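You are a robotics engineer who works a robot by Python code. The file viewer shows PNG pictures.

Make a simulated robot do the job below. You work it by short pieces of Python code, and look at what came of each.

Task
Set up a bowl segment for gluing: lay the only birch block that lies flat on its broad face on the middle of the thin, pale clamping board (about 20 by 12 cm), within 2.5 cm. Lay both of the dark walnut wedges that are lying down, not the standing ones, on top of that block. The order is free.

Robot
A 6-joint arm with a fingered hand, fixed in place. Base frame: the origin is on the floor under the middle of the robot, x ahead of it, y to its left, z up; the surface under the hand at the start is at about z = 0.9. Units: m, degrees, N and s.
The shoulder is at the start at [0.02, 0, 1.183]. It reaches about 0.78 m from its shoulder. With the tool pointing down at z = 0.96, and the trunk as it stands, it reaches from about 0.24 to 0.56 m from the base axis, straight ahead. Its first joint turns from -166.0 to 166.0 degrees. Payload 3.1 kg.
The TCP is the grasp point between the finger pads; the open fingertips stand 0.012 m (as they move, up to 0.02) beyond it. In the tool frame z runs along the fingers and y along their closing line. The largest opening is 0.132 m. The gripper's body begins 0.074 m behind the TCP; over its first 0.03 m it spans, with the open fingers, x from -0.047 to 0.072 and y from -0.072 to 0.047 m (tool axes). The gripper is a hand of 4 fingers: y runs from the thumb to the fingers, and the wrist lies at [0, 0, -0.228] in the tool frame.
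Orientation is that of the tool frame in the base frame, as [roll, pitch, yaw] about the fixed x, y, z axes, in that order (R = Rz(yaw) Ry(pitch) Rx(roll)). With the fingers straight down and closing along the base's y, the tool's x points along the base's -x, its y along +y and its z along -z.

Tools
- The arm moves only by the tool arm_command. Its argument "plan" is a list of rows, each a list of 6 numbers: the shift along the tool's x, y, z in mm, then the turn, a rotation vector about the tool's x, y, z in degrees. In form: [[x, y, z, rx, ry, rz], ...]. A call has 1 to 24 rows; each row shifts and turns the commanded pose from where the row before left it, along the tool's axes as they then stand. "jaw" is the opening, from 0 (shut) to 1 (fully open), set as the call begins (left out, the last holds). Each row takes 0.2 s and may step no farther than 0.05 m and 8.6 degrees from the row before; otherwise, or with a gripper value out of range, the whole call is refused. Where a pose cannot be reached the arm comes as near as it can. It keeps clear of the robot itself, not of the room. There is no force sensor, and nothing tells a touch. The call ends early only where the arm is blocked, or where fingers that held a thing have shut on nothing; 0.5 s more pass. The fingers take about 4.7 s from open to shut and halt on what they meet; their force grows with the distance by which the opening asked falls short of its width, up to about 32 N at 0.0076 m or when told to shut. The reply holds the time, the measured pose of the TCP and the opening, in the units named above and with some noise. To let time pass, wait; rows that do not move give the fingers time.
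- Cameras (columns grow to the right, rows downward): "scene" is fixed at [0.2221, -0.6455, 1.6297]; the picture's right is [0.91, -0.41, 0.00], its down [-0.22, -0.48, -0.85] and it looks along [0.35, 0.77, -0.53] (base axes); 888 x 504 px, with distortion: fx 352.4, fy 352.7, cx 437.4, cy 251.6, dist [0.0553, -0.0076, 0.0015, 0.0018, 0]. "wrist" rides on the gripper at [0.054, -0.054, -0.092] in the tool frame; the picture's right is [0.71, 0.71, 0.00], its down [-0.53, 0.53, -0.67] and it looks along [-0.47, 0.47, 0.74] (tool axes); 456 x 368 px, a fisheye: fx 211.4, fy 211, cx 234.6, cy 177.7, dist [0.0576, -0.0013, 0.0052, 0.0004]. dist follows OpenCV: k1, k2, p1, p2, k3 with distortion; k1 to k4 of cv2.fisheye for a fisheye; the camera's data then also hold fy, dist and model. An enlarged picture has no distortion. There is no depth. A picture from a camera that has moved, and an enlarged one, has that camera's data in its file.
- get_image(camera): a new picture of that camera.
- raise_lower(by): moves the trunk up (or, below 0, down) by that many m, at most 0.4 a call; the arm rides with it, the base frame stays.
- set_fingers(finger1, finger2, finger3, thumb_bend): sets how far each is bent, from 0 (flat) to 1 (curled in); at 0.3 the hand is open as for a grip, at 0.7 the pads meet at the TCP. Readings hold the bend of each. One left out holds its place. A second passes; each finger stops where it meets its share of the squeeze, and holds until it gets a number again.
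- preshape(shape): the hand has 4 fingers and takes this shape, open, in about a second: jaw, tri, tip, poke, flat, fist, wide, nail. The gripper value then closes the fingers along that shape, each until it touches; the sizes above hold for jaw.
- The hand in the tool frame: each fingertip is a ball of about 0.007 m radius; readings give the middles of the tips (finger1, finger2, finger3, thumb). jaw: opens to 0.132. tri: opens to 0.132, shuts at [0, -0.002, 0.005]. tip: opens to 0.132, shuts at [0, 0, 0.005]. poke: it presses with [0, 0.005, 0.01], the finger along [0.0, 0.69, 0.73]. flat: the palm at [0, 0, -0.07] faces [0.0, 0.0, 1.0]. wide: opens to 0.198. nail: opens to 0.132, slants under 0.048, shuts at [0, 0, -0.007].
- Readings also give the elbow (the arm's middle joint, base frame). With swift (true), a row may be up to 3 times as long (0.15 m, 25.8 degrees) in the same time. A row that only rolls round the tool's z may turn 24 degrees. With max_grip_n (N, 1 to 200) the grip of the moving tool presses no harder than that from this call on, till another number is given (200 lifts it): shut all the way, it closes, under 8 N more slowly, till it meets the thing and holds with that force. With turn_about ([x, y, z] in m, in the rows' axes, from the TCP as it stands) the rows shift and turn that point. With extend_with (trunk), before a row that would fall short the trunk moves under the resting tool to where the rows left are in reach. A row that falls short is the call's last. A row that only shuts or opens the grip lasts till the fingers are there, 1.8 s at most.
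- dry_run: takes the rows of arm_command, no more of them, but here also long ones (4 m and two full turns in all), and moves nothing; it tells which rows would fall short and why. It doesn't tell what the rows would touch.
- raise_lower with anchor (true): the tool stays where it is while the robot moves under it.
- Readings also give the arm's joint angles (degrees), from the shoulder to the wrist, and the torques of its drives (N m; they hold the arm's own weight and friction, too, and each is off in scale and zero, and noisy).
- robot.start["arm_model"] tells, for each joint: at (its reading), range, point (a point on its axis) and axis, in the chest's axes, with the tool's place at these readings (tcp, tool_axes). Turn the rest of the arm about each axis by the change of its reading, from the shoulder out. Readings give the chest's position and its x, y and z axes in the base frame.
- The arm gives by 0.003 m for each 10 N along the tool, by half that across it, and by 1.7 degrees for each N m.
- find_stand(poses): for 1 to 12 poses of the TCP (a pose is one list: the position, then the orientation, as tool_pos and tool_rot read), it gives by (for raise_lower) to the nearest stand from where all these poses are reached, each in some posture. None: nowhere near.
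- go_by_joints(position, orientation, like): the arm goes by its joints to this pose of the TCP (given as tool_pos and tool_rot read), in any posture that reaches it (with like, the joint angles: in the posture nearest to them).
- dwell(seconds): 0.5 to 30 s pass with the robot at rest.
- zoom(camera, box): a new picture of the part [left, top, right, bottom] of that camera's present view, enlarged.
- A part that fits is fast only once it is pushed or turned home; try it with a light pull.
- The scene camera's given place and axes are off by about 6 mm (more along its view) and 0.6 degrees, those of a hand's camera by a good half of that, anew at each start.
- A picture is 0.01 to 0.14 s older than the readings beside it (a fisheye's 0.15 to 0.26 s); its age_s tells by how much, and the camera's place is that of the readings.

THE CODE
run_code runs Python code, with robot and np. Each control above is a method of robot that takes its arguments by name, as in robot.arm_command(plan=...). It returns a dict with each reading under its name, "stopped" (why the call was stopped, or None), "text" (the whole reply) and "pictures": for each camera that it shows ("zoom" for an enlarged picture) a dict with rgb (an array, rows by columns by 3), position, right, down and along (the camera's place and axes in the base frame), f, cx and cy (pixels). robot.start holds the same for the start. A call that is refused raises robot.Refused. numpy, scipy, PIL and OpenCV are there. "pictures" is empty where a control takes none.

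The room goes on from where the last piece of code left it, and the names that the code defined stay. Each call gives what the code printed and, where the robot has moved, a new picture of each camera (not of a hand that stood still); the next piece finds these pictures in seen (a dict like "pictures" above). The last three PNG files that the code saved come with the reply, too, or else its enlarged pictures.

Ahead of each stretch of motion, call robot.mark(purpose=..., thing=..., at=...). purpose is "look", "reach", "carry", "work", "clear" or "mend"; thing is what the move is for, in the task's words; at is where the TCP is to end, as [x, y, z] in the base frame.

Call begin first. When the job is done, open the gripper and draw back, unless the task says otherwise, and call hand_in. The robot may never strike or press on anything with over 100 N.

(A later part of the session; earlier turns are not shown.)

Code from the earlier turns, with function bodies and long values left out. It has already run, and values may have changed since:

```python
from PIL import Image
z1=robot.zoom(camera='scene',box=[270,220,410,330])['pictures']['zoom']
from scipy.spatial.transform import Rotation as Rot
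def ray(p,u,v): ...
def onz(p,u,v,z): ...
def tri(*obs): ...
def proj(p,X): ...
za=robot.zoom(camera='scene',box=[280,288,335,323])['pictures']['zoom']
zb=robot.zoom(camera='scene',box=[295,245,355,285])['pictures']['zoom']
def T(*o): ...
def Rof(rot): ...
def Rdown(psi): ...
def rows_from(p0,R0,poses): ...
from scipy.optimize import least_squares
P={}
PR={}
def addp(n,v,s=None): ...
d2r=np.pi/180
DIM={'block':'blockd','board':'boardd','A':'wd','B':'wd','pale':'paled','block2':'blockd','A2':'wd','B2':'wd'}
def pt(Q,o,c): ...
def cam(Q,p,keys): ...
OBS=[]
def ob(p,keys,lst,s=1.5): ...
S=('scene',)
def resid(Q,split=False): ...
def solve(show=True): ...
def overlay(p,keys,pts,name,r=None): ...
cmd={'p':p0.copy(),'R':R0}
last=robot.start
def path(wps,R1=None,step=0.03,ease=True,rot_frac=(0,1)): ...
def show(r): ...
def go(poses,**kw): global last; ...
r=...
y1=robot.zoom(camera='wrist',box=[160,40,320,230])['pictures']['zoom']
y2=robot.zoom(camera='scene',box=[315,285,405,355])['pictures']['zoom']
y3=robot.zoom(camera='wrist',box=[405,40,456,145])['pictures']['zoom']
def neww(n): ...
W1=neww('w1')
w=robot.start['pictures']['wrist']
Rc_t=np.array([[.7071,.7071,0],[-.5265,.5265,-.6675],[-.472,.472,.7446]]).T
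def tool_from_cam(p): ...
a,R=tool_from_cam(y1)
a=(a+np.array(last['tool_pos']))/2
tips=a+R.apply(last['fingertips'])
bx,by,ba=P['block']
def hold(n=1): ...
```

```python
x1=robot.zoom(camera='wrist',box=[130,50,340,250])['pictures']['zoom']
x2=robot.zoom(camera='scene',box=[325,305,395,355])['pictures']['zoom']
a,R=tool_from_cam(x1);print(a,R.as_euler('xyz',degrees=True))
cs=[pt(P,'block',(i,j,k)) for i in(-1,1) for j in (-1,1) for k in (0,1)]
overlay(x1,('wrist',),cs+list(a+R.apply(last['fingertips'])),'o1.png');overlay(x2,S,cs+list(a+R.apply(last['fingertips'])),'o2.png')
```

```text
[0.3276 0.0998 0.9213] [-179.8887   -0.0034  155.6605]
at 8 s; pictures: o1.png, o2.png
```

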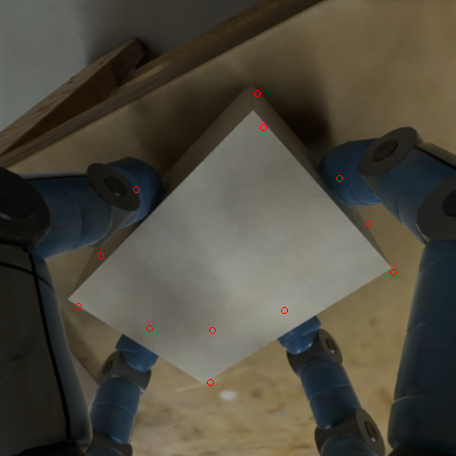

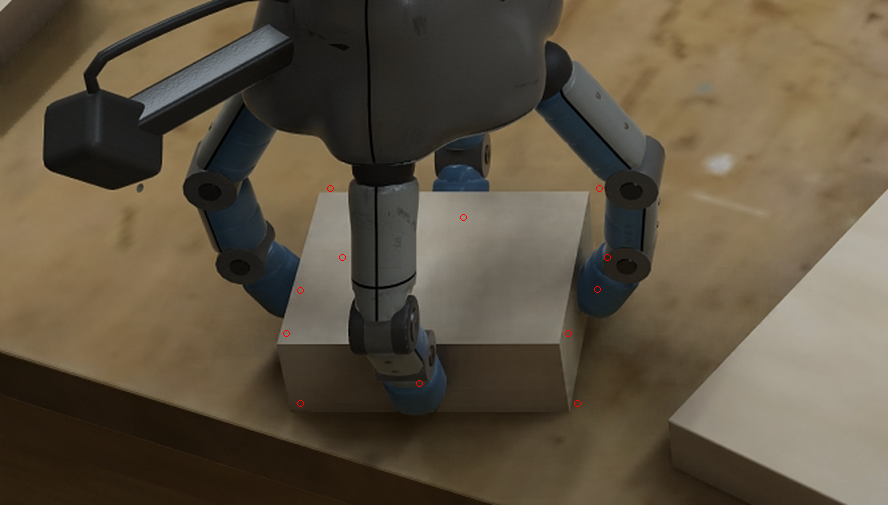

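```python
cmd['p']=np.array([0.3277,0.0995,0.920])
Dx,Dy,Da=P['board'];RD=Rdown(Da/d2r)
t=np.array([Dx,Dy,0.9375])-RD.apply([0,-0.005,0])
robot.mark(purpose='carry',thing='birch block onto the middle of the clamping board',at=[float(v) for v in t])
c=cmd['p']
ps=path([[c[0],c[1],0.985],[t[0],t[1],0.99],t+[0,0,0.006]],RD,step=.022,rot_frac=(.12,.85))
ps+=[(t+[0,0,0.002],RD),(t,RD)]
for q,_ in ps: print(q)
go(ps)
x1=robot.zoom(camera='wrist',box=[110,20,360,270])['pictures']['zoom']
x2=robot.zoom(camera='scene',box=[370,300,480,385])['pictures']['zoom']
print(tool_from_cam(x1)[0])
```

```text
[0.3279 0.0993 0.9242]
[0.3302 0.0976 0.9338]
[0.3379 0.0916 0.9464]
[0.3516 0.0809 0.9578]
[0.3669 0.069  0.9653]
[0.3828 0.0566 0.9702]
[0.3991 0.0439 0.9731]
[0.4154 0.0311 0.9742]
[0.4318 0.0183 0.9736]
[0.4481 0.0057 0.9708]
[ 0.4638 -0.0066  0.9648]
[ 0.4744 -0.0148  0.9562]
[ 0.4784 -0.018   0.9476]
[ 0.4789 -0.0183  0.9435]
[ 0.4789 -0.0183  0.9395]
[ 0.4789 -0.0183  0.9375]
{'stopped': None, 't': 11.2, 'tool_pos': [0.4779, -0.0184, 0.9389], 'tool_rot': [-179.9, 0.1, 125.4], 'width': 0.0626, 'shape': 'jaw', 'bend': [0.49, 0.59, 0.49, 0.5], 'fingertips': [[0.0405, -0.0005, 0.0054], [-0.0001, 0.0262, 0.0038], [-0.0418, -0.0006, 0.0052], [0.0004, -0.0367, 0.004]], 'joint angles': [2.3, 51.6, 0.0, 81.3, -0.2, 47.0, -37.6]}
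cmd [ 0.4789 -0.0183  0.9375] [180.       0.     125.1721]
[ 0.4789 -0.0183  0.9384]
at 11 s; pictures: scene, wrist, 041_zoom.png, 042_zoom.png
```

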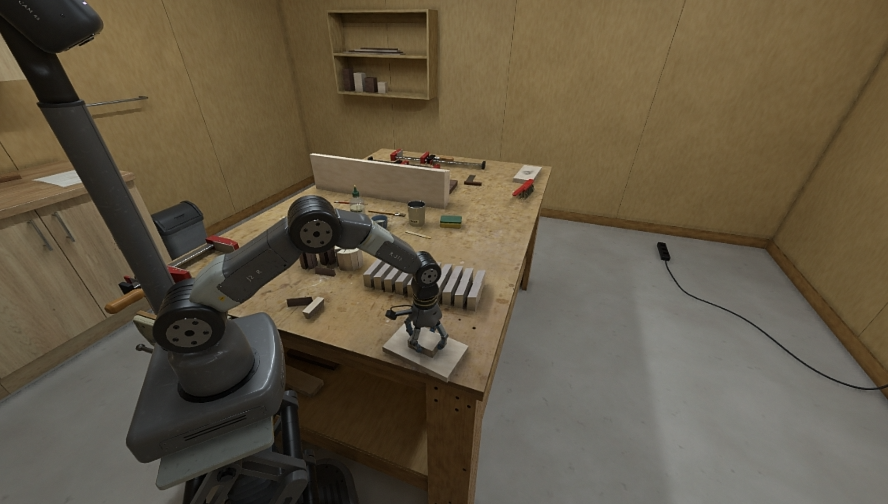

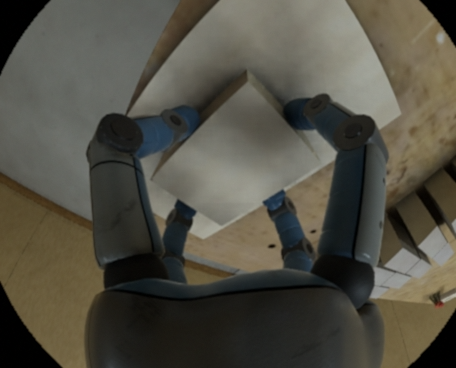

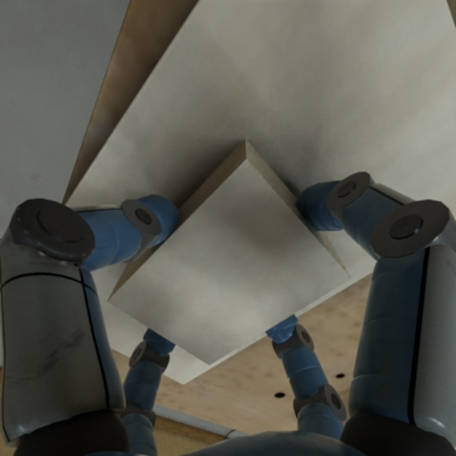

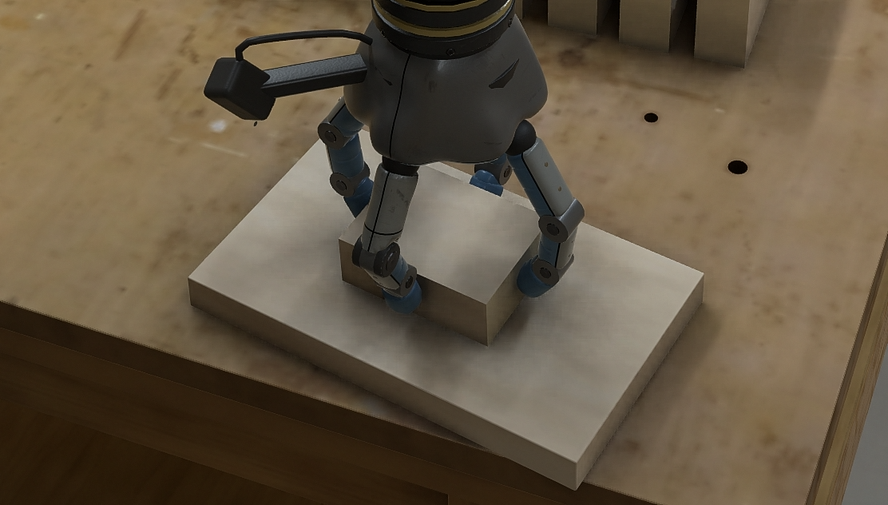

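```python
def inframe(o,X):
    x,y,a=P[o];d=X[:2]-[x,y];return np.array([d@[np.cos(a),np.sin(a)],d@[-np.sin(a),np.cos(a)],X[2]-P['tz'][0]])
c=cam(P,z1,S)
for n,uv in dict(c1=(286,129),c1l=(246,133),c1r=(326,125),c2=(375,111),c2l=(337,114),ring=(478,122),ringr=(538,122),ringl=(427,149),ringf=(488,152)).items():
    X=onz(c,*uv,0.9745);print(n,X,inframe('B',X))
c=cam(P,zb,S)
for uv in [(207,309),(247,307),(300,291),(339,266),(458,261),(503,255),(550,237),(626,315),(702,327),(789,320),(869,294)]:
    X=onz(c,*uv,0.9);print(uv,X,inframe('B',X))
c=cam(P,z1,S)
for uv in [(547,251),(577,250),(640,147),(669,146)]:
    X=onz(c,*uv,0.956);print('row',X,inframe('B',X))
v1=robot.zoom(camera='scene',box=[285,230,385,290])['pictures']['zoom']
```

```text
c1 [0.246  0.5396 0.9745] [-0.0858  0.0356  0.0743]
c1l [0.2167 0.5463 0.9745] [-0.1125  0.0221  0.0743]
c1r [0.2754 0.5329 0.9745] [-0.0589  0.0493  0.0743]
c2 [0.3143 0.5392 0.9745] [-0.033   0.079   0.0743]
c2l [0.2859 0.5469 0.9745] [-0.0597  0.0668  0.0743]
ring [0.3855 0.488  0.9745] [0.0545 0.085  0.0743]
ringr [0.4286 0.4684 0.9745] [0.1003 0.0975 0.0743]
ringl [0.3408 0.4637 0.9745] [0.0357 0.0379 0.0743]
ringf [0.3826 0.44   0.9745] [0.083  0.0462 0.0743]
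(207, 309) [0.2302 0.5164 0.9   ] [-0.083   0.0077 -0.0002]
(247, 307) [0.2409 0.5126 0.9   ] [-0.0725  0.0116 -0.0002]
(300, 291) [0.256  0.5148 0.9   ] [-0.0622  0.0229 -0.0002]
(339, 266) [0.2683 0.5234 0.9   ] [-0.0583  0.0375 -0.0002]
(458, 261) [0.3006 0.5117 0.9   ] [-0.0259  0.049  -0.0002]
(503, 255) [0.3132 0.5094 0.9   ] [-0.0148  0.0553 -0.0002]
(550, 237) [0.3276 0.5134 0.9   ] [-0.0062  0.0676 -0.0002]
(626, 315) [0.3399 0.4631 0.9   ] [ 0.0353  0.0368 -0.0002]
(702, 327) [0.3586 0.448  0.9   ] [ 0.0594  0.0371 -0.0002]
(789, 320) [0.3821 0.4411 0.9   ] [ 0.0819  0.0469 -0.0002]
(869, 294) [0.4064 0.4447 0.9   ] [ 0.0983  0.0651 -0.0002]
row [0.3954 0.3189 0.956 ] [ 0.1702 -0.0387  0.0558]
row [0.4154 0.3112 0.956 ] [ 0.1905 -0.0319  0.0558]
row [0.4984 0.4282 0.956 ] [0.1796 0.1112 0.0558]
row [0.5198 0.4201 0.956 ] [0.2013 0.1187 0.0558]
at 11 s; pictures: 044_zoom.png
```

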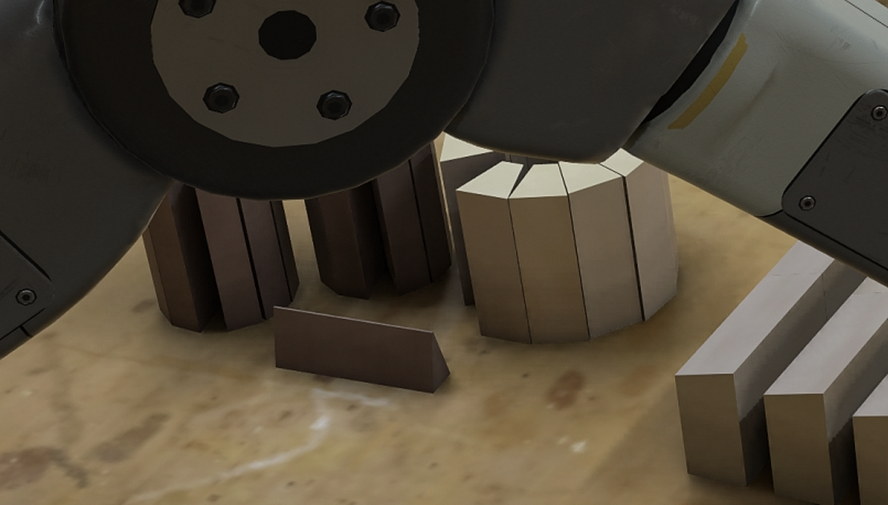

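```python
robot.mark(purpose='clear',thing='birch block on the clamping board',at=[float(v) for v in cmd['p']])
last=robot.preshape(shape='tip');show(last)
x1=robot.zoom(camera='wrist',box=[110,20,360,270])['pictures']['zoom']
x2=robot.zoom(camera='scene',box=[370,300,480,385])['pictures']['zoom']
print(tool_from_cam(x1)[0])
```

```text
{'stopped': None, 't': 12.1, 'tool_pos': [0.4783, -0.0185, 0.9379], 'tool_rot': [-179.9, 0.2, 125.4], 'width': 0.1262, 'shape': 'tip', 'bend': [0.1, 0.32, 0.14, 0.32], 'fingertips': [[0.0925, 0.0004, -0.0063], [0.0005, 0.0697, 0.0056], [-0.0885, -0.0006, -0.0025], [-0.0002, -0.0726, 0.006]], 'joint angles': [2.3, 51.6, 0.0, 81.4, -0.2, 46.8, -37.6]}
[ 0.4787 -0.0175  0.9378]
at 12 s; pictures: scene, wrist, 046_zoom.png, 047_zoom.png
```

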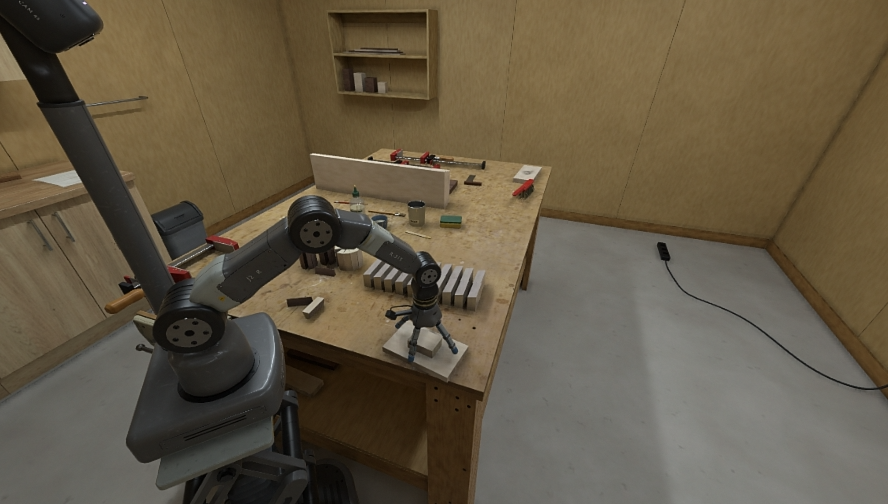

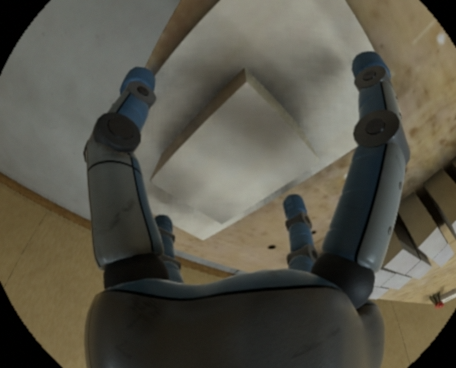

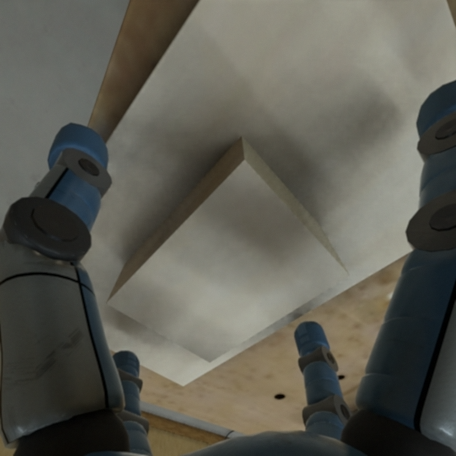

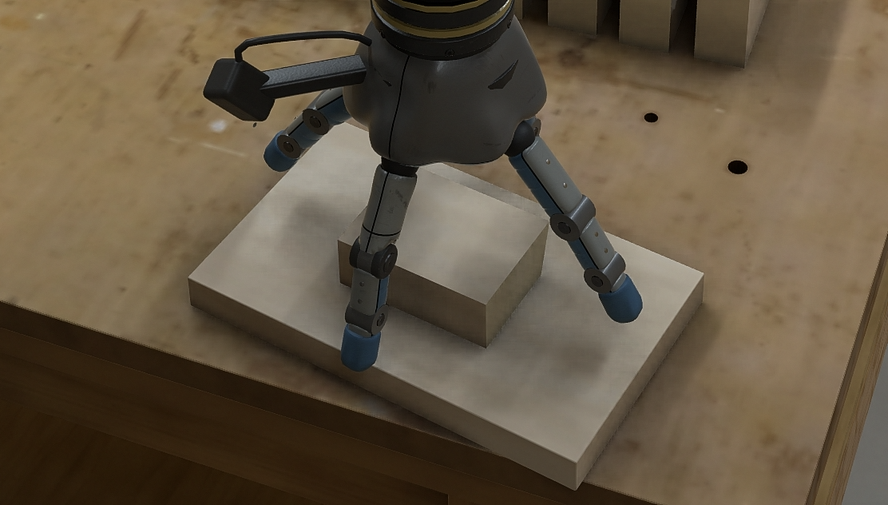

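```python
W2=neww('w2')
addp('block2',[.4748,-.0212,-.957])
ob(x2,S,[('block2',(-1,-1,1),(338,239)),('block2',(1,-1,1),(485,304)),('block2',(1,-1,0),(486,347)),('block2',(-1,-1,0),(340,282)),('board',(-1,-1,1),(188,278)),('board',(1,-1,1),(578,462)),('board',(1,1,1),(704,273))],1.5)
ob(x1,W2,[('block2',(-1,-1,1),(244.5,158)),('block2',(-1,-1,0),(242,135)),('block2',(1,-1,1),(108,300)),('block2',(1,1,1),(211,363)),('block2',(-1,1,1),(348,273)),('board',(1,1,1),(183,386))],1.5)
solve()
Ax,Ay,Aa=P['A'];RA=Rdown(Aa/d2r);c=cmd['p']
robot.mark(purpose='reach',thing='nearer lying walnut wedge',at=[float(Ax),float(Ay),0.917])
ps=path([[c[0],c[1],1.05],[Ax,Ay,1.06],[Ax,Ay,0.96]],RA,step=.036,rot_frac=(.15,.9))
for q,_ in ps: print(q)
go(ps,jaw=0.27)
```

```text
scene [ 0.0015 -0.001  -0.0062  0.0059  0.0049  0.0018] +- [0.0028 0.0023 0.0028 0.0023 0.0029 0.0021]
wrist [-0.0019  0.0014  0.002   0.0027 -0.0026 -0.0026] +- [0.0015 0.001  0.0016 0.003  0.0025 0.0027]
w0 [-0.      0.0001 -0.0003  0.     -0.0002  0.0001] +- [0.0007 0.0007 0.0007 0.0013 0.0012 0.0012]
tz [0.901] +- [0.0019]
blockd [0.0756 0.056  0.0265] +- [0.0004 0.0003 0.0004]
boardd [0.1986 0.119  0.0171] +- [0.0008 0.0006 0.0005]
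wd [0.0742 0.014  0.026 ] +- [0.0004 0.0005 0.0004]
paled [0.0742 0.0241 0.0259] +- [0.0004 0.0003 0.0005]
block [ 0.3285  0.0983 -0.428 ] +- [0.0007 0.0016 0.0038]
board [ 0.4745 -0.0224 -0.9557] +- [0.0012 0.0016 0.0034]
A [ 0.1904  0.3212 -0.2618] +- [0.0008 0.002  0.0065]
B [ 0.2891  0.4562 -0.6938] +- [0.0011 0.0026 0.0075]
pale [0.2264 0.2685 0.7885] +- [0.0007 0.0019 0.0053]
w1 [-0.0004  0.      0.0007 -0.0001  0.0001 -0.0004] +- [0.0006 0.0006 0.0006 0.0013 0.0013 0.0013]
w2 [ 0.0003 -0.0001 -0.0003  0.0003 -0.0001  0.0001] +- [0.0007 0.0007 0.0007 0.0014 0.0014 0.0014]
block2 [ 0.4744 -0.0203 -0.945 ] +- [0.0012 0.0016 0.0061]
[0.4, 0.8, 0.7, 2.1, 0.3, 0.6, 0.7, 1.1, 0.6, 1.5, 0.5, 0.6, 0.7, 1.6]
[ 0.4787 -0.0181  0.9426]
[ 0.4765 -0.0156  0.9544]
[ 0.4694 -0.0072  0.9705]
[0.4557 0.0089 0.9869]
[0.4358 0.0324 1.0014]
[0.4145 0.0574 1.0117]
[0.3927 0.0831 1.0191]
[0.3707 0.109  1.0241]
[0.3484 0.1352 1.0273]
[0.3262 0.1614 1.0288]
[0.3039 0.1876 1.0285]
[0.2816 0.2138 1.0265]
[0.2595 0.2399 1.0223]
[0.2376 0.2656 1.0154]
[0.2167 0.2902 1.0045]
[0.2017 0.3078 0.9911]
[0.1933 0.3177 0.9766]
[0.1906 0.3209 0.9651]
[0.1904 0.3212 0.96  ]
{'stopped': None, 't': 16.2, 'tool_pos': [0.1861, 0.3232, 0.9598], 'tool_rot': [-179.8, -0.1, 165.1], 'width': 0.0351, 'shape': 'tip', 'bend': [0.05, 0.59, 0.05, 0.6], 'fingertips': [[0.0962, 0.0, -0.0093], [0.0005, 0.0238, 0.0047], [-0.0969, -0.0003, -0.0099], [0.0, -0.0251, 0.0047]], 'joint angles': [-62.7, 33.6, 0.0, 111.9, 0.3, 34.4, -12.6]}
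cmd [0.1904 0.3212 0.96  ] [180.       0.     164.9991]
at 16 s; pictures: scene, wrist
```

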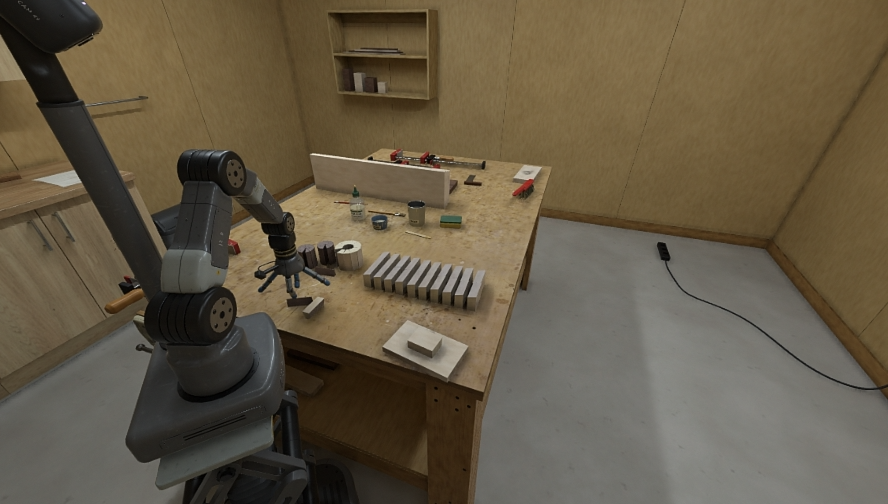

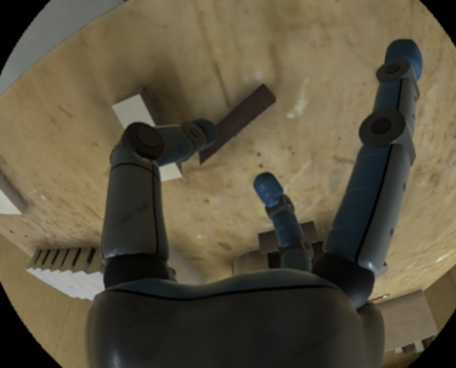

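```python
a1=robot.zoom(camera='wrist',box=[100,60,300,220])['pictures']['zoom']
a2=robot.zoom(camera='scene',box=[250,255,345,325])['pictures']['zoom']
a3=robot.zoom(camera='scene',box=[395,320,455,362])['pictures']['zoom']
a,R=tool_from_cam(a1);print(a,R.as_euler('xyz',degrees=True),last['chest position'],last['chest axes'])
print(proj(cam(P,a1,('wrist',)),[pt(P,'A',c) for c in[(-1,0,1),(1,0,1),(-1,-1,0),(1,-1,0)]]+[pt(P,'pale',c) for c in[(-1,1,1),(-1,-1,1),(1,1,1)]]))
print(proj(cam(P,a2,S),a+R.apply(last['fingertips'])))
print(proj(cam(P,a1,('wrist',)),a+R.apply(last['fingertips'])))
print(proj(cam(P,a3,S),[pt(P,'block2',c) for c in[(-1,-1,1),(-1,1,1),(1,1,1),(1,-1,1),(1,-1,0),(1,1,0),(-1,-1,0)]]))
```

```text
[0.1864 0.3217 0.9598] [-179.9654   -0.1392  165.0028] [0.0008, 0.0027, 1.1818] [[1.0, 0.0, -0.0006], [0.0, 1.0, -0.0017], [0.0006, 0.0017, 1.0]]
[[398.6376 181.1462]
 [251.8404 307.7228]
 [375.7781 138.5732]
 [246.8446 261.9773]
 [114.5927 155.5146]
 [ 48.0639 175.8062]
 [216.9546 327.8962]]
[[184.0289 254.601 ]
 [437.3889 224.926 ]
 [656.6957 209.0287]
 [419.3929 294.4215]]
[[745.7984  15.5043]
 [375.3342 332.0406]
 [146.8283 453.4291]
 [260.3123 240.9392]]
[[228.6749 242.0715]
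 [365.6754  84.1487]
 [656.9069 204.0967]
 [528.4795 373.084 ]
 [529.3578 460.3847]
 [655.8811 290.0715]
 [233.9248 328.3747]]
at 16 s; pictures: 051_zoom.png, 052_zoom.png, 053_zoom.png
```

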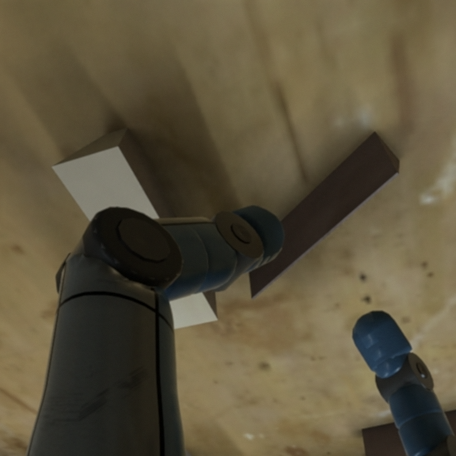

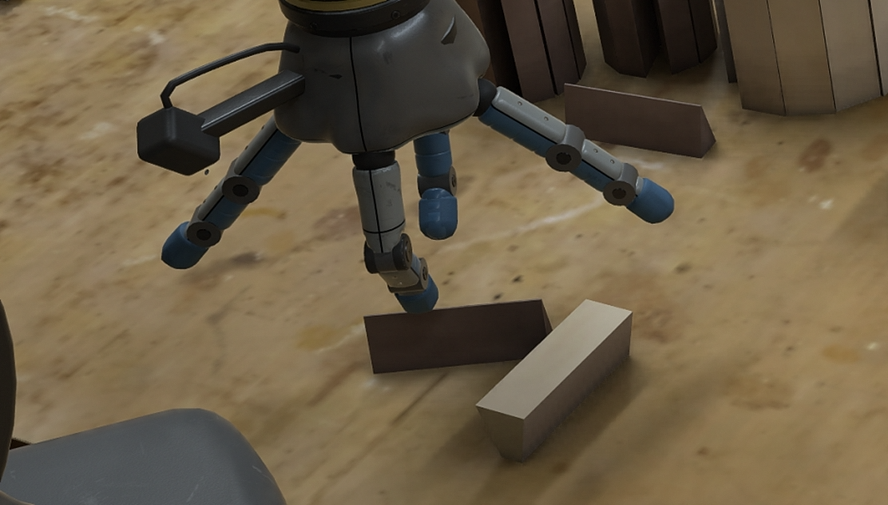

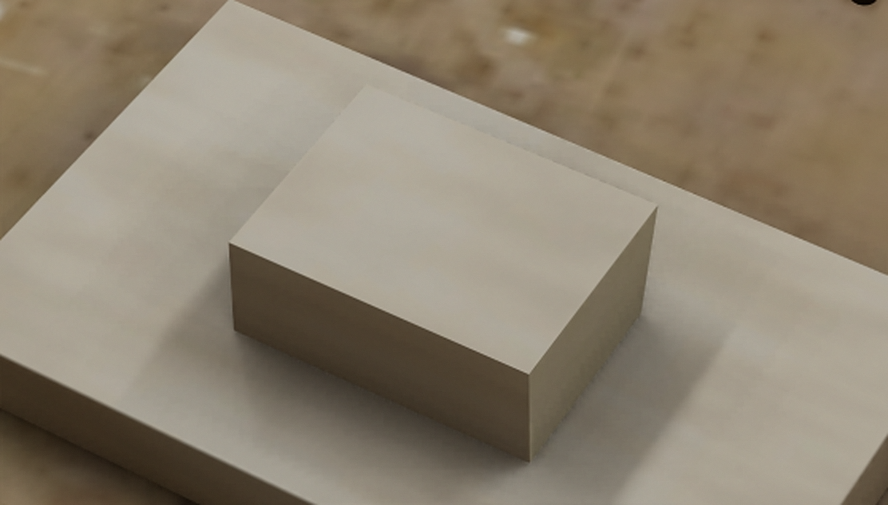

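```python
W3=neww('w3')
ob(a1,W3,[('A',(-1,0,1),(398.5,171.5)),('A',(1,0,1),(252.5,298)),('A',(-1,-1,0),(375,131)),('A',(-1,1,0),(399,160)),('pale',(-1,1,1),(117.5,146)),('pale',(-1,-1,1),(52,167)),('pale',(1,1,1),(218,320))],1.2)
ob(a3,S,[('block2',(-1,-1,1),(229,243)),('block2',(-1,1,1),(366,85)),('block2',(1,1,1),(657,206)),('block2',(1,-1,1),(529,374)),('block2',(1,-1,0),(530,462)),('block2',(-1,-1,0),(234,330))],2.5)
solve()
def tool_true(p,keys):
    q=cam(P,p,keys[1:]);return tool_from_cam(q)
print(tool_true(a1,W3)[0],tool_true(a1,W3)[1].as_euler('xyz',degrees=True))
am=robot.start['arm_model']
def fk(r):
    p=np.array(am['tcp']);R=np.array(am['tool_axes']).T
    for j in range(6,-1,-1):
        if j==2: continue
        Q=Rot.from_rotvec(np.array(am['axis'][j])*(r['joint angles'][j]-am['at'][j])*d2r).as_matrix()
        p=Q@(p-am['point'][j])+am['point'][j];R=Q@R
    C=np.array(r['chest axes']).T
    return C@p+r['chest position'],Rot.from_matrix(C@R).as_euler('xyz',degrees=True)
print(fk(last),fk(robot.start))
a4=robot.zoom(camera='wrist',box=[180,70,300,210])['pictures']['zoom']
overlay(a4,W3,[pt(P,'A',c) for c in[(-1,0,1),(1,0,1),(-1,-1,0),(1,-1,0),(-1,1,0)]]+list(tool_true(a4,W3)[0]+R.apply(last['fingertips'])),'o1.png')
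```

```text
scene [ 0.0027 -0.0019 -0.0072  0.0056  0.0039 -0.0001] +- [0.0026 0.0022 0.0025 0.0022 0.0027 0.002 ]
wrist [-0.0012  0.0021  0.0025  0.003  -0.0023 -0.005 ] +- [0.0015 0.0009 0.0015 0.0028 0.0023 0.0025]
w0 [ 0.0002 -0.0002  0.      0.0002 -0.      0.0002] +- [0.0006 0.0007 0.0006 0.0013 0.0012 0.0012]
tz [0.8999] +- [0.0017]
blockd [0.0759 0.0561 0.0267] +- [0.0003 0.0003 0.0003]
boardd [0.1991 0.1192 0.0174] +- [0.0008 0.0006 0.0005]
wd [0.0742 0.0142 0.0258] +- [0.0003 0.0004 0.0004]
paled [0.0743 0.0241 0.0257] +- [0.0004 0.0003 0.0004]
block [ 0.329   0.099  -0.4259] +- [0.0007 0.0016 0.0037]
board [ 0.4756 -0.0218 -0.9537] +- [0.0011 0.0016 0.0033]
A [ 0.1901  0.322  -0.2601] +- [0.0008 0.0018 0.0054]
B [ 0.2888  0.4575 -0.691 ] +- [0.001  0.0023 0.0075]
pale [0.2263 0.2694 0.7898] +- [0.0007 0.0017 0.0046]
w1 [-0.0005 -0.0005  0.0009  0.     -0.0001 -0.0006] +- [0.0006 0.0006 0.0006 0.0013 0.0013 0.0013]
w2 [ 0.0002 -0.0004 -0.0001  0.0004 -0.      0.0001] +- [0.0007 0.0007 0.0007 0.0014 0.0014 0.0014]
block2 [ 0.4754 -0.0199 -0.9432] +- [0.0011 0.0016 0.0047]
w3 [ 0.0001  0.0019 -0.0007 -0.0004  0.     -0.0001] +- [0.0006 0.0008 0.0007 0.0014 0.0014 0.0013]
[0.5, 0.8, 0.7, 2.4, 0.2, 0.5, 0.7, 1.2, 0.7, 1.4, 0.5, 0.4, 0.6, 1.7, 1.3, 0.4]
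[0.1872 0.3223 0.9617] [-179.9819   -0.1204  165.0055]
(array([0.1849, 0.3223, 0.9609]), array([179.881 ,  -0.1282, 165.0523])) (array([0.3117, 0.2725, 1.1516]), array([-179.9953,   -0.0016, -179.8784]))
at 16 s; pictures: o1.png
```

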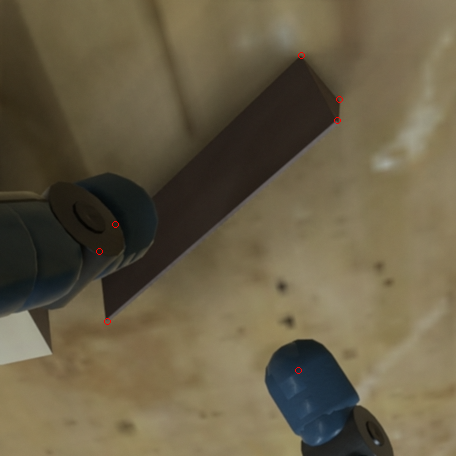

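```python
cmd['p']=np.array([0.1868,0.3223,0.9610])
Ax,Ay,Aa=P['A']
robot.mark(purpose='reach',thing='nearer lying walnut wedge',at=[float(Ax),float(Ay),0.9175])
go(path([[Ax,Ay,0.945],[Ax,Ay,0.9175]],step=.014),jaw=0.19)
go(hold(1),jaw=0,max_grip_n=6)
b1=robot.zoom(camera='wrist',box=[130,70,330,250])['pictures']['zoom']
b2=robot.zoom(camera='scene',box=[260,270,345,325])['pictures']['zoom']
print(tool_from_cam(b1)[0],fk(last))
```

```text
{'stopped': None, 't': 17.7, 'tool_pos': [0.1917, 0.3189, 0.9191], 'tool_rot': [-179.9, -0.2, 165.1], 'width': 0.0256, 'shape': 'tip', 'bend': [0.08, 0.63, 0.11, 0.63], 'fingertips': [[0.0931, -0.0001, -0.0053], [0.0006, 0.019, 0.0047], [-0.0906, -0.0003, -0.0033], [0.0004, -0.019, 0.0053]], 'joint angles': [-61.7, 40.3, 0.0, 111.7, 0.4, 28.1, -13.7]}
cmd [0.1901 0.322  0.9175] [180.       0.     164.9991]
{'stopped': None, 't': 19.2, 'tool_pos': [0.192, 0.3191, 0.9188], 'tool_rot': [-179.9, -0.2, 165.1], 'width': 0.0051, 'shape': 'tip', 'bend': [0.15, 0.69, 0.15, 0.69], 'fingertips': [[0.0887, -0.0002, -0.0023], [-0.0002, 0.0088, 0.0052], [-0.0875, 0.0005, -0.003], [-0.0003, -0.0087, 0.005]], 'joint angles': [-61.7, 40.3, 0.0, 111.6, 0.4, 28.0, -13.7]}
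cmd [0.1901 0.322  0.9175] [180.       0.     164.9991]
[0.1911 0.3193 0.918 ] (array([0.1902, 0.3189, 0.9196]), array([179.8736,  -0.1438, 165.0467]))
at 19 s; pictures: scene, wrist, 057_zoom.png, 058_zoom.png
```

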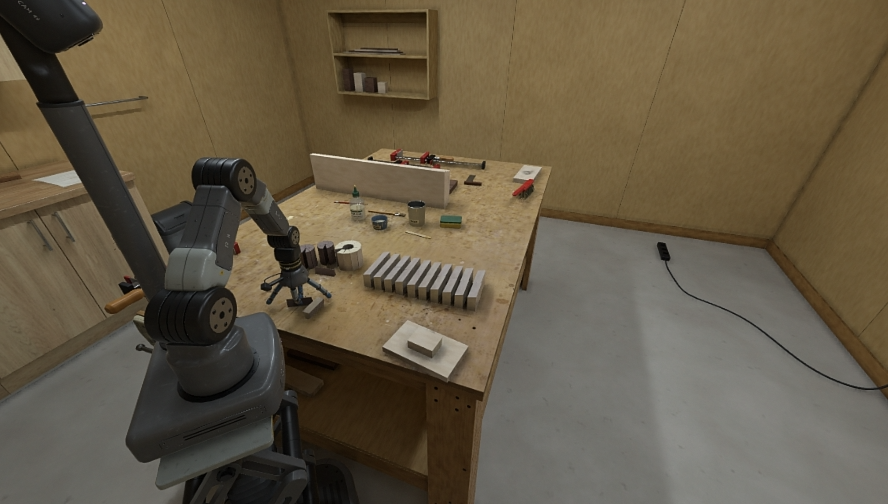

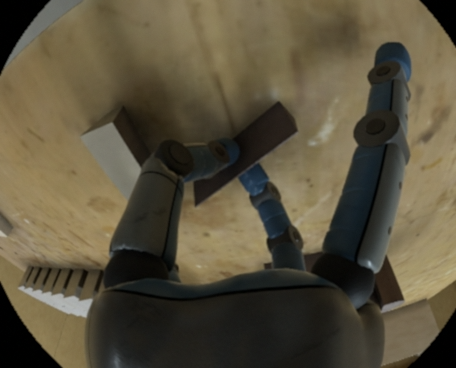

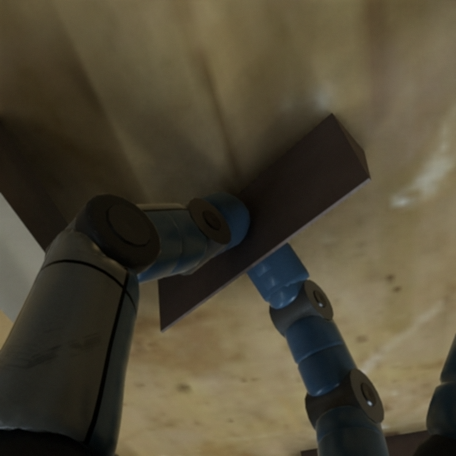

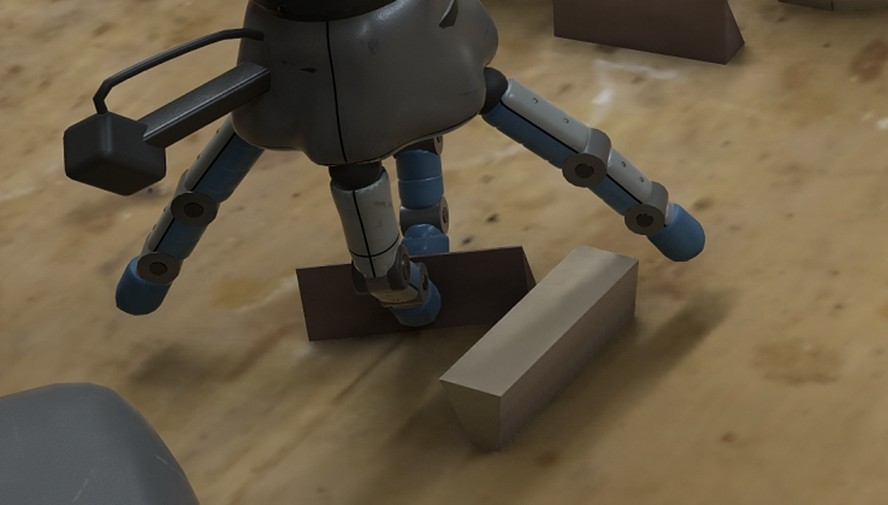

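```python
print(proj(cam(P,b2,S),[pt(P,'pale',c) for c in[(-1,1,1),(-1,-1,1),(1,-1,1),(1,1,1)]]))
def in_tool(p,lst,x0):
    """6-dof pose of a wedge in the tool frame from wrist corners"""
    a,R=tool_from_cam(p);c=cam(P,p,('wrist',));L,W,H=P['wd']
    def f(x):
        X=np.array([[k[0]*L/2,k[1]*W/2,k[2]*H] for k,_ in lst]);X=Rot.from_euler('xyz',x[3:]).apply(X)+x[:3]
        return (proj(c,X)-np.array([u for _,u in lst])).ravel()
    s=least_squares(f,x0,x_scale=1e-3)
    print('world',s.x[:3],s.x[3:]/d2r,'tool',R.inv().apply(s.x[:3]-a),'res',np.abs(s.fun).max());return s.x
in_tool(b1,[((-1,0,1),(370,179)),((1,0,1),(161,332)),((-1,-1,0),(332,113)),((-1,1,0),(364,151))],[.19,.32,.9,0,0,-.26])
c=cam(P,b2,S)
print(onz(c,296,268,.9257),onz(c,522,246,.9257),onz(c,308,341,.8999),P['A'])
```

```text
[[439.8206 378.6062]
 [501.1302 395.889 ]
 [638.8265 259.2228]
 [579.8965 243.719 ]]
world [0.1898 0.32   0.9011] [  1.2569  -0.1023 -15.1949] tool [0.0014 0.0003 0.0169] res 0.7337726340763879
[0.1536 0.3307 0.9257] [0.2255 0.3112 0.9257] [0.1515 0.3232 0.8999] [ 0.1901  0.322  -0.2601]
at 19 s; pictures: none, as the robot has not moved
```

```python
cmd['p']=np.array([0.1937,0.3209,0.9174])
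Kx,Ky,Ka=P['block2'];RK=Rdown(Ka/d2r)
ku=np.array([np.cos(Ka),np.sin(Ka),0]);kv=np.array([-np.sin(Ka),np.cos(Ka),0])
top=P['tz'][0]+P['boardd'][2]+P['blockd'][2]
tA=np.array([Kx,Ky,top])-0.0125*kv-RK.apply([0.0014,0.0003,0.0178])
print(tA)
robot.mark(purpose='carry',thing='first walnut wedge onto the birch block',at=[float(v) for v in tA])
c=cmd['p']
ps=path([[c[0],c[1],0.96],[c[0],c[1],1.025],[tA[0],tA[1],1.03],tA+[0,0,0.010]],RK,step=.032,rot_frac=(.15,.85))
for q,_ in ps: print(q)
go(ps)
b1=robot.zoom(camera='wrist',box=[130,60,340,250])['pictures']['zoom']
b2=robot.zoom(camera='scene',box=[385,305,465,362])['pictures']['zoom']
print(tool_from_cam(b1)[0],fk(last))
```

```text
[ 0.4659 -0.0286  0.9617]
[0.1937 0.3209 0.9212]
[0.1937 0.3209 0.9303]
[0.1937 0.3209 0.9449]
[0.1937 0.3209 0.9648]
[0.1937 0.3209 0.9902]
[0.2064 0.3046 1.0096]
[0.2249 0.2808 1.0168]
[0.2438 0.2566 1.0209]
[0.2628 0.2322 1.0236]
[0.2818 0.2078 1.0254]
[0.3008 0.1833 1.0266]
[0.3199 0.1589 1.0273]
[0.3389 0.1344 1.0276]
[0.358  0.11   1.0273]
[0.377  0.0855 1.0262]
[0.396  0.0611 1.024 ]
[0.4149 0.0369 1.0203]
[0.4334 0.0131 1.0141]
[ 0.4481 -0.0058  1.0059]
[ 0.4585 -0.0191  0.9955]
[ 0.4641 -0.0263  0.9842]
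[ 0.4657 -0.0284  0.9755]
[ 0.4659 -0.0286  0.9717]
{'stopped': 'stopped in row 6: the held thing left the tool; the commanded pose is now the measured one', 't': 20.8, 'tool_pos': [0.2032, 0.3049, 1.0088], 'tool_rot': [179.8, -0.2, 163.1], 'width': 0.0, 'shape': 'tip', 'bend': [0.07, 0.71, 0.09, 0.7], 'fingertips': [[0.0935, -0.0006, -0.007], [0.0003, 0.0046, 0.0059], [-0.0927, 0.0, -0.0073], [0.0005, -0.0043, 0.0048]], 'joint angles': [-58.8, 25.5, 0.0, 112.8, 0.4, 41.5, -14.6]}
cmd [ 0.4659 -0.0286  0.9717] [180.       0.     125.9587]
t: 20.8
tool_pos: [0.2032, 0.3049, 1.0088]
tool_rot: [179.8, -0.2, 163.1]
width: 0.0
shape: tip
bend: [0.07, 0.71, 0.09, 0.7]
fingertips: [[0.0935, -0.0006, -0.007], [0.0003, 0.0046, 0.0059], [-0.0927, 0.0, -0.0073], [0.0005, -0.0043, 0.0048]]
joint angles: [-58.8, 25.5, 0.0, 112.8, 0.4, 41.5, -14.6]
joint torques: [-0.03, -6.32, 1.24, -3.64, 0.01, -0.02, -0.09]
elbow: [0.097, 0.1245, 1.4181]
joints allow a turn about the tool's z of: [180.0, -150.0]
trunk travel left (down, up): [-0.308, 0.078]
chest position: [0.0012, 0.0017, 1.1824]
chest axes: [[1.0, 0.0, -0.0008], [0.0, 1.0, -0.0008], [0.0008, 0.0008, 1.0]]
stopped in row 6: the held thing left the tool; the commanded pose is now the measured one
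Traceback (most recent call last):
  File "code21", line 12, in <module>
    go(ps)
    ~~^^^^
  File "code8", line 26, in go
    if last['stopped']: print(last['text']); raise RuntimeError('stopped')
                                             ^^^^^^^^^^^^^^^^^^^^^^^^^^^^^
RuntimeError: stopped
at 21 s; pictures: scene, wrist
```

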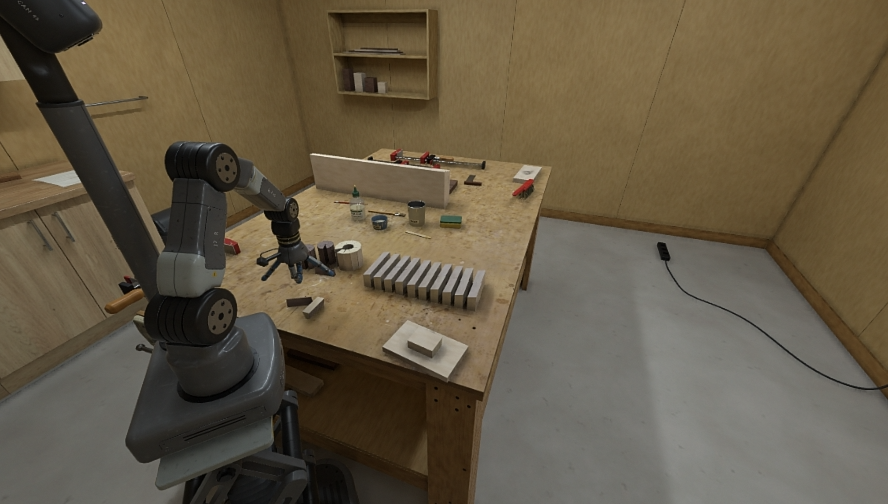

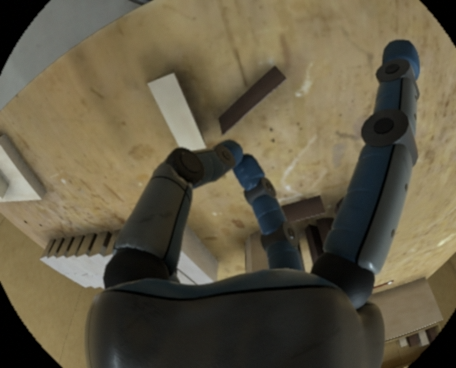

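```python
c1=robot.zoom(camera='wrist',box=[135,45,305,175])['pictures']['zoom']
c2=robot.zoom(camera='scene',box=[280,288,335,323])['pictures']['zoom']
c3=robot.zoom(camera='scene',box=[250,230,345,295])['pictures']['zoom']
a,R=tool_from_cam(c1);print(a,R.as_euler('xyz',degrees=True),fk(last))
print(proj(cam(P,c1,('wrist',)),[pt(P,'A',c) for c in[(-1,0,1),(1,0,1),(-1,-1,0),(1,-1,0)]]+[pt(P,'pale',c) for c in[(-1,1,1),(-1,-1,1),(1,1,1)]]))
```

```text
[0.2028 0.3044 1.0071] [179.9044  -0.176  162.9809] (array([0.2029, 0.3038, 1.0093]), array([179.7094,  -0.2167, 163.1009]))
[[417.1764 162.2194]
 [265.6967 308.1446]
 [389.57   128.434 ]
 [254.4505 268.9873]
 [149.1104 146.0187]
 [ 84.1192 169.6697]
 [229.1846 333.141 ]]
at 21 s; pictures: 062_zoom.png, 063_zoom.png, 064_zoom.png
```

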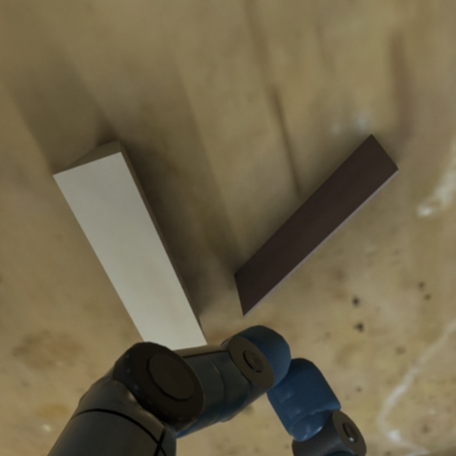

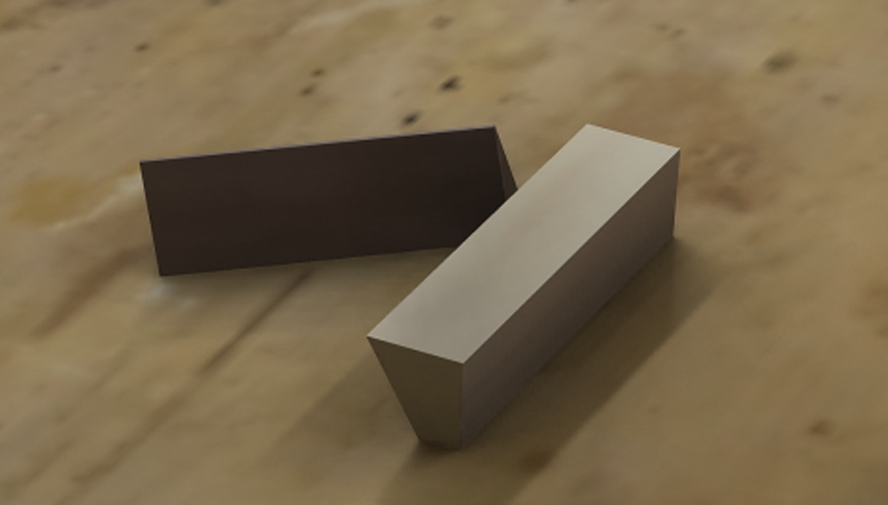

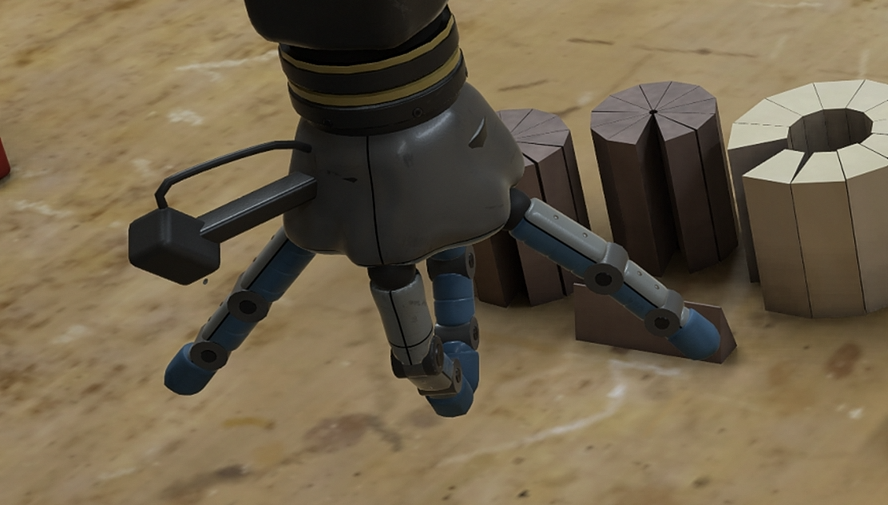

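```python
c=cam(P,c2,S)
e1,e2,e3=onz(c,140,161,.9257),onz(c,495,126,.9257),onz(c,160,276,.8999)
c=cam(P,za,S)
o1,o2,o3=onz(c,144,158,.9257),onz(c,498,124,.9257),onz(c,164,272,.8999)
print(e1-o1,e2-o2,e3-o3)
Anow=P['A']+np.r_[((e1-o1+e2-o2)/2)[:2],0];print(Anow)
print(proj(cam(P,c3,S),a+R.apply(last['fingertips'])),'seen ~ (187,374),(460,362),(701,341),(451,396)')
import time;time.sleep(0.5)
c1b=robot.zoom(camera='wrist',box=[135,45,305,175])['pictures']['zoom'];print(c1b['age_s'],tool_from_cam(c1b)[0])
```

```text
[-0.0009 -0.0007  0.    ] [-0.0007 -0.0004  0.    ] [-0.0009 -0.001   0.    ]
[ 0.1893  0.3214 -0.2601]
[[192.7714 381.5065]
 [455.5199 383.0716]
 [694.085  345.1684]
 [449.849  394.3713]] seen ~ (187,374),(460,362),(701,341),(451,396)
0.212 [0.2028 0.3044 1.0071]
at 21 s; pictures: 065_zoom.png
```

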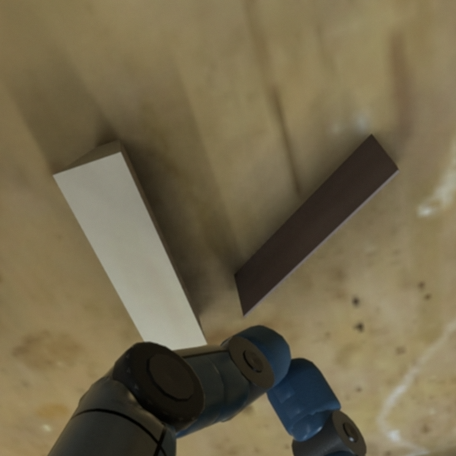

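```python
DIM['A1']='wd'
def campose(p,lst,Q=None):
    Q=dict(P) if Q is None else Q
    def f(x):
        Q['tmp']=x
        return np.r_[(proj(cam(Q,p,('wrist','tmp')),np.array([pt(Q,o,k) for o,k,_ in lst]))-np.array([u for _,_,u in lst])).ravel(),x[3:]/(0.5*d2r)]
    s=least_squares(f,np.zeros(6),x_scale=1e-3);Q['tmp']=s.x
    a,R=tool_from_cam(cam(Q,p,('tmp',)));print('tool from picture',a,R.as_euler('xyz',degrees=True),'res',np.abs(s.fun).max());return a,R
Q=dict(P);Q['A1']=Anow
campose(c1b,[('pale',(-1,1,1),(121,152)),('pale',(-1,-1,1),(53,175)),('pale',(1,1,1),(206,345)),('A1',(-1,0,1),(398.5,169)),('A1',(1,0,1),(244,316)),('A1',(-1,-1,0),(371.5,134)),('A1',(1,-1,0),(234,276))],Q)
c4=robot.zoom(camera='scene',box=[250,230,345,295])['pictures']['zoom']
r=robot.get_image(camera='wrist');Image.fromarray(r['pictures']['wrist']['rgb']).resize((912,736),Image.LANCZOS).save('o1.png');Image.fromarray(c4['rgb']).save('o2.png')
print(robot.dry_run(plan=[[0,0,0,0,0,0]])['text'])
print(np.array(last['tool_pos'])+Rof(last['tool_rot']).apply(last['fingertips']))
```

```text
tool from picture [0.1988 0.3114 0.9994] [-179.9376   -0.3965  163.7534] res 1.2300396615836462
every row is in reach
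fingertips at the last pose, as now bent (base frame): [[0.114, 0.332, 1.015], [0.205, 0.309, 1.002], [0.292, 0.278, 1.014], [0.202, 0.301, 1.002]]
[[0.1136 0.3315 1.0161]
 [0.2042 0.3094 1.0029]
 [0.2919 0.2779 1.0158]
 [0.2015 0.301  1.004 ]]
at 21 s; pictures: scene, wrist, o1.png, o2.png
```

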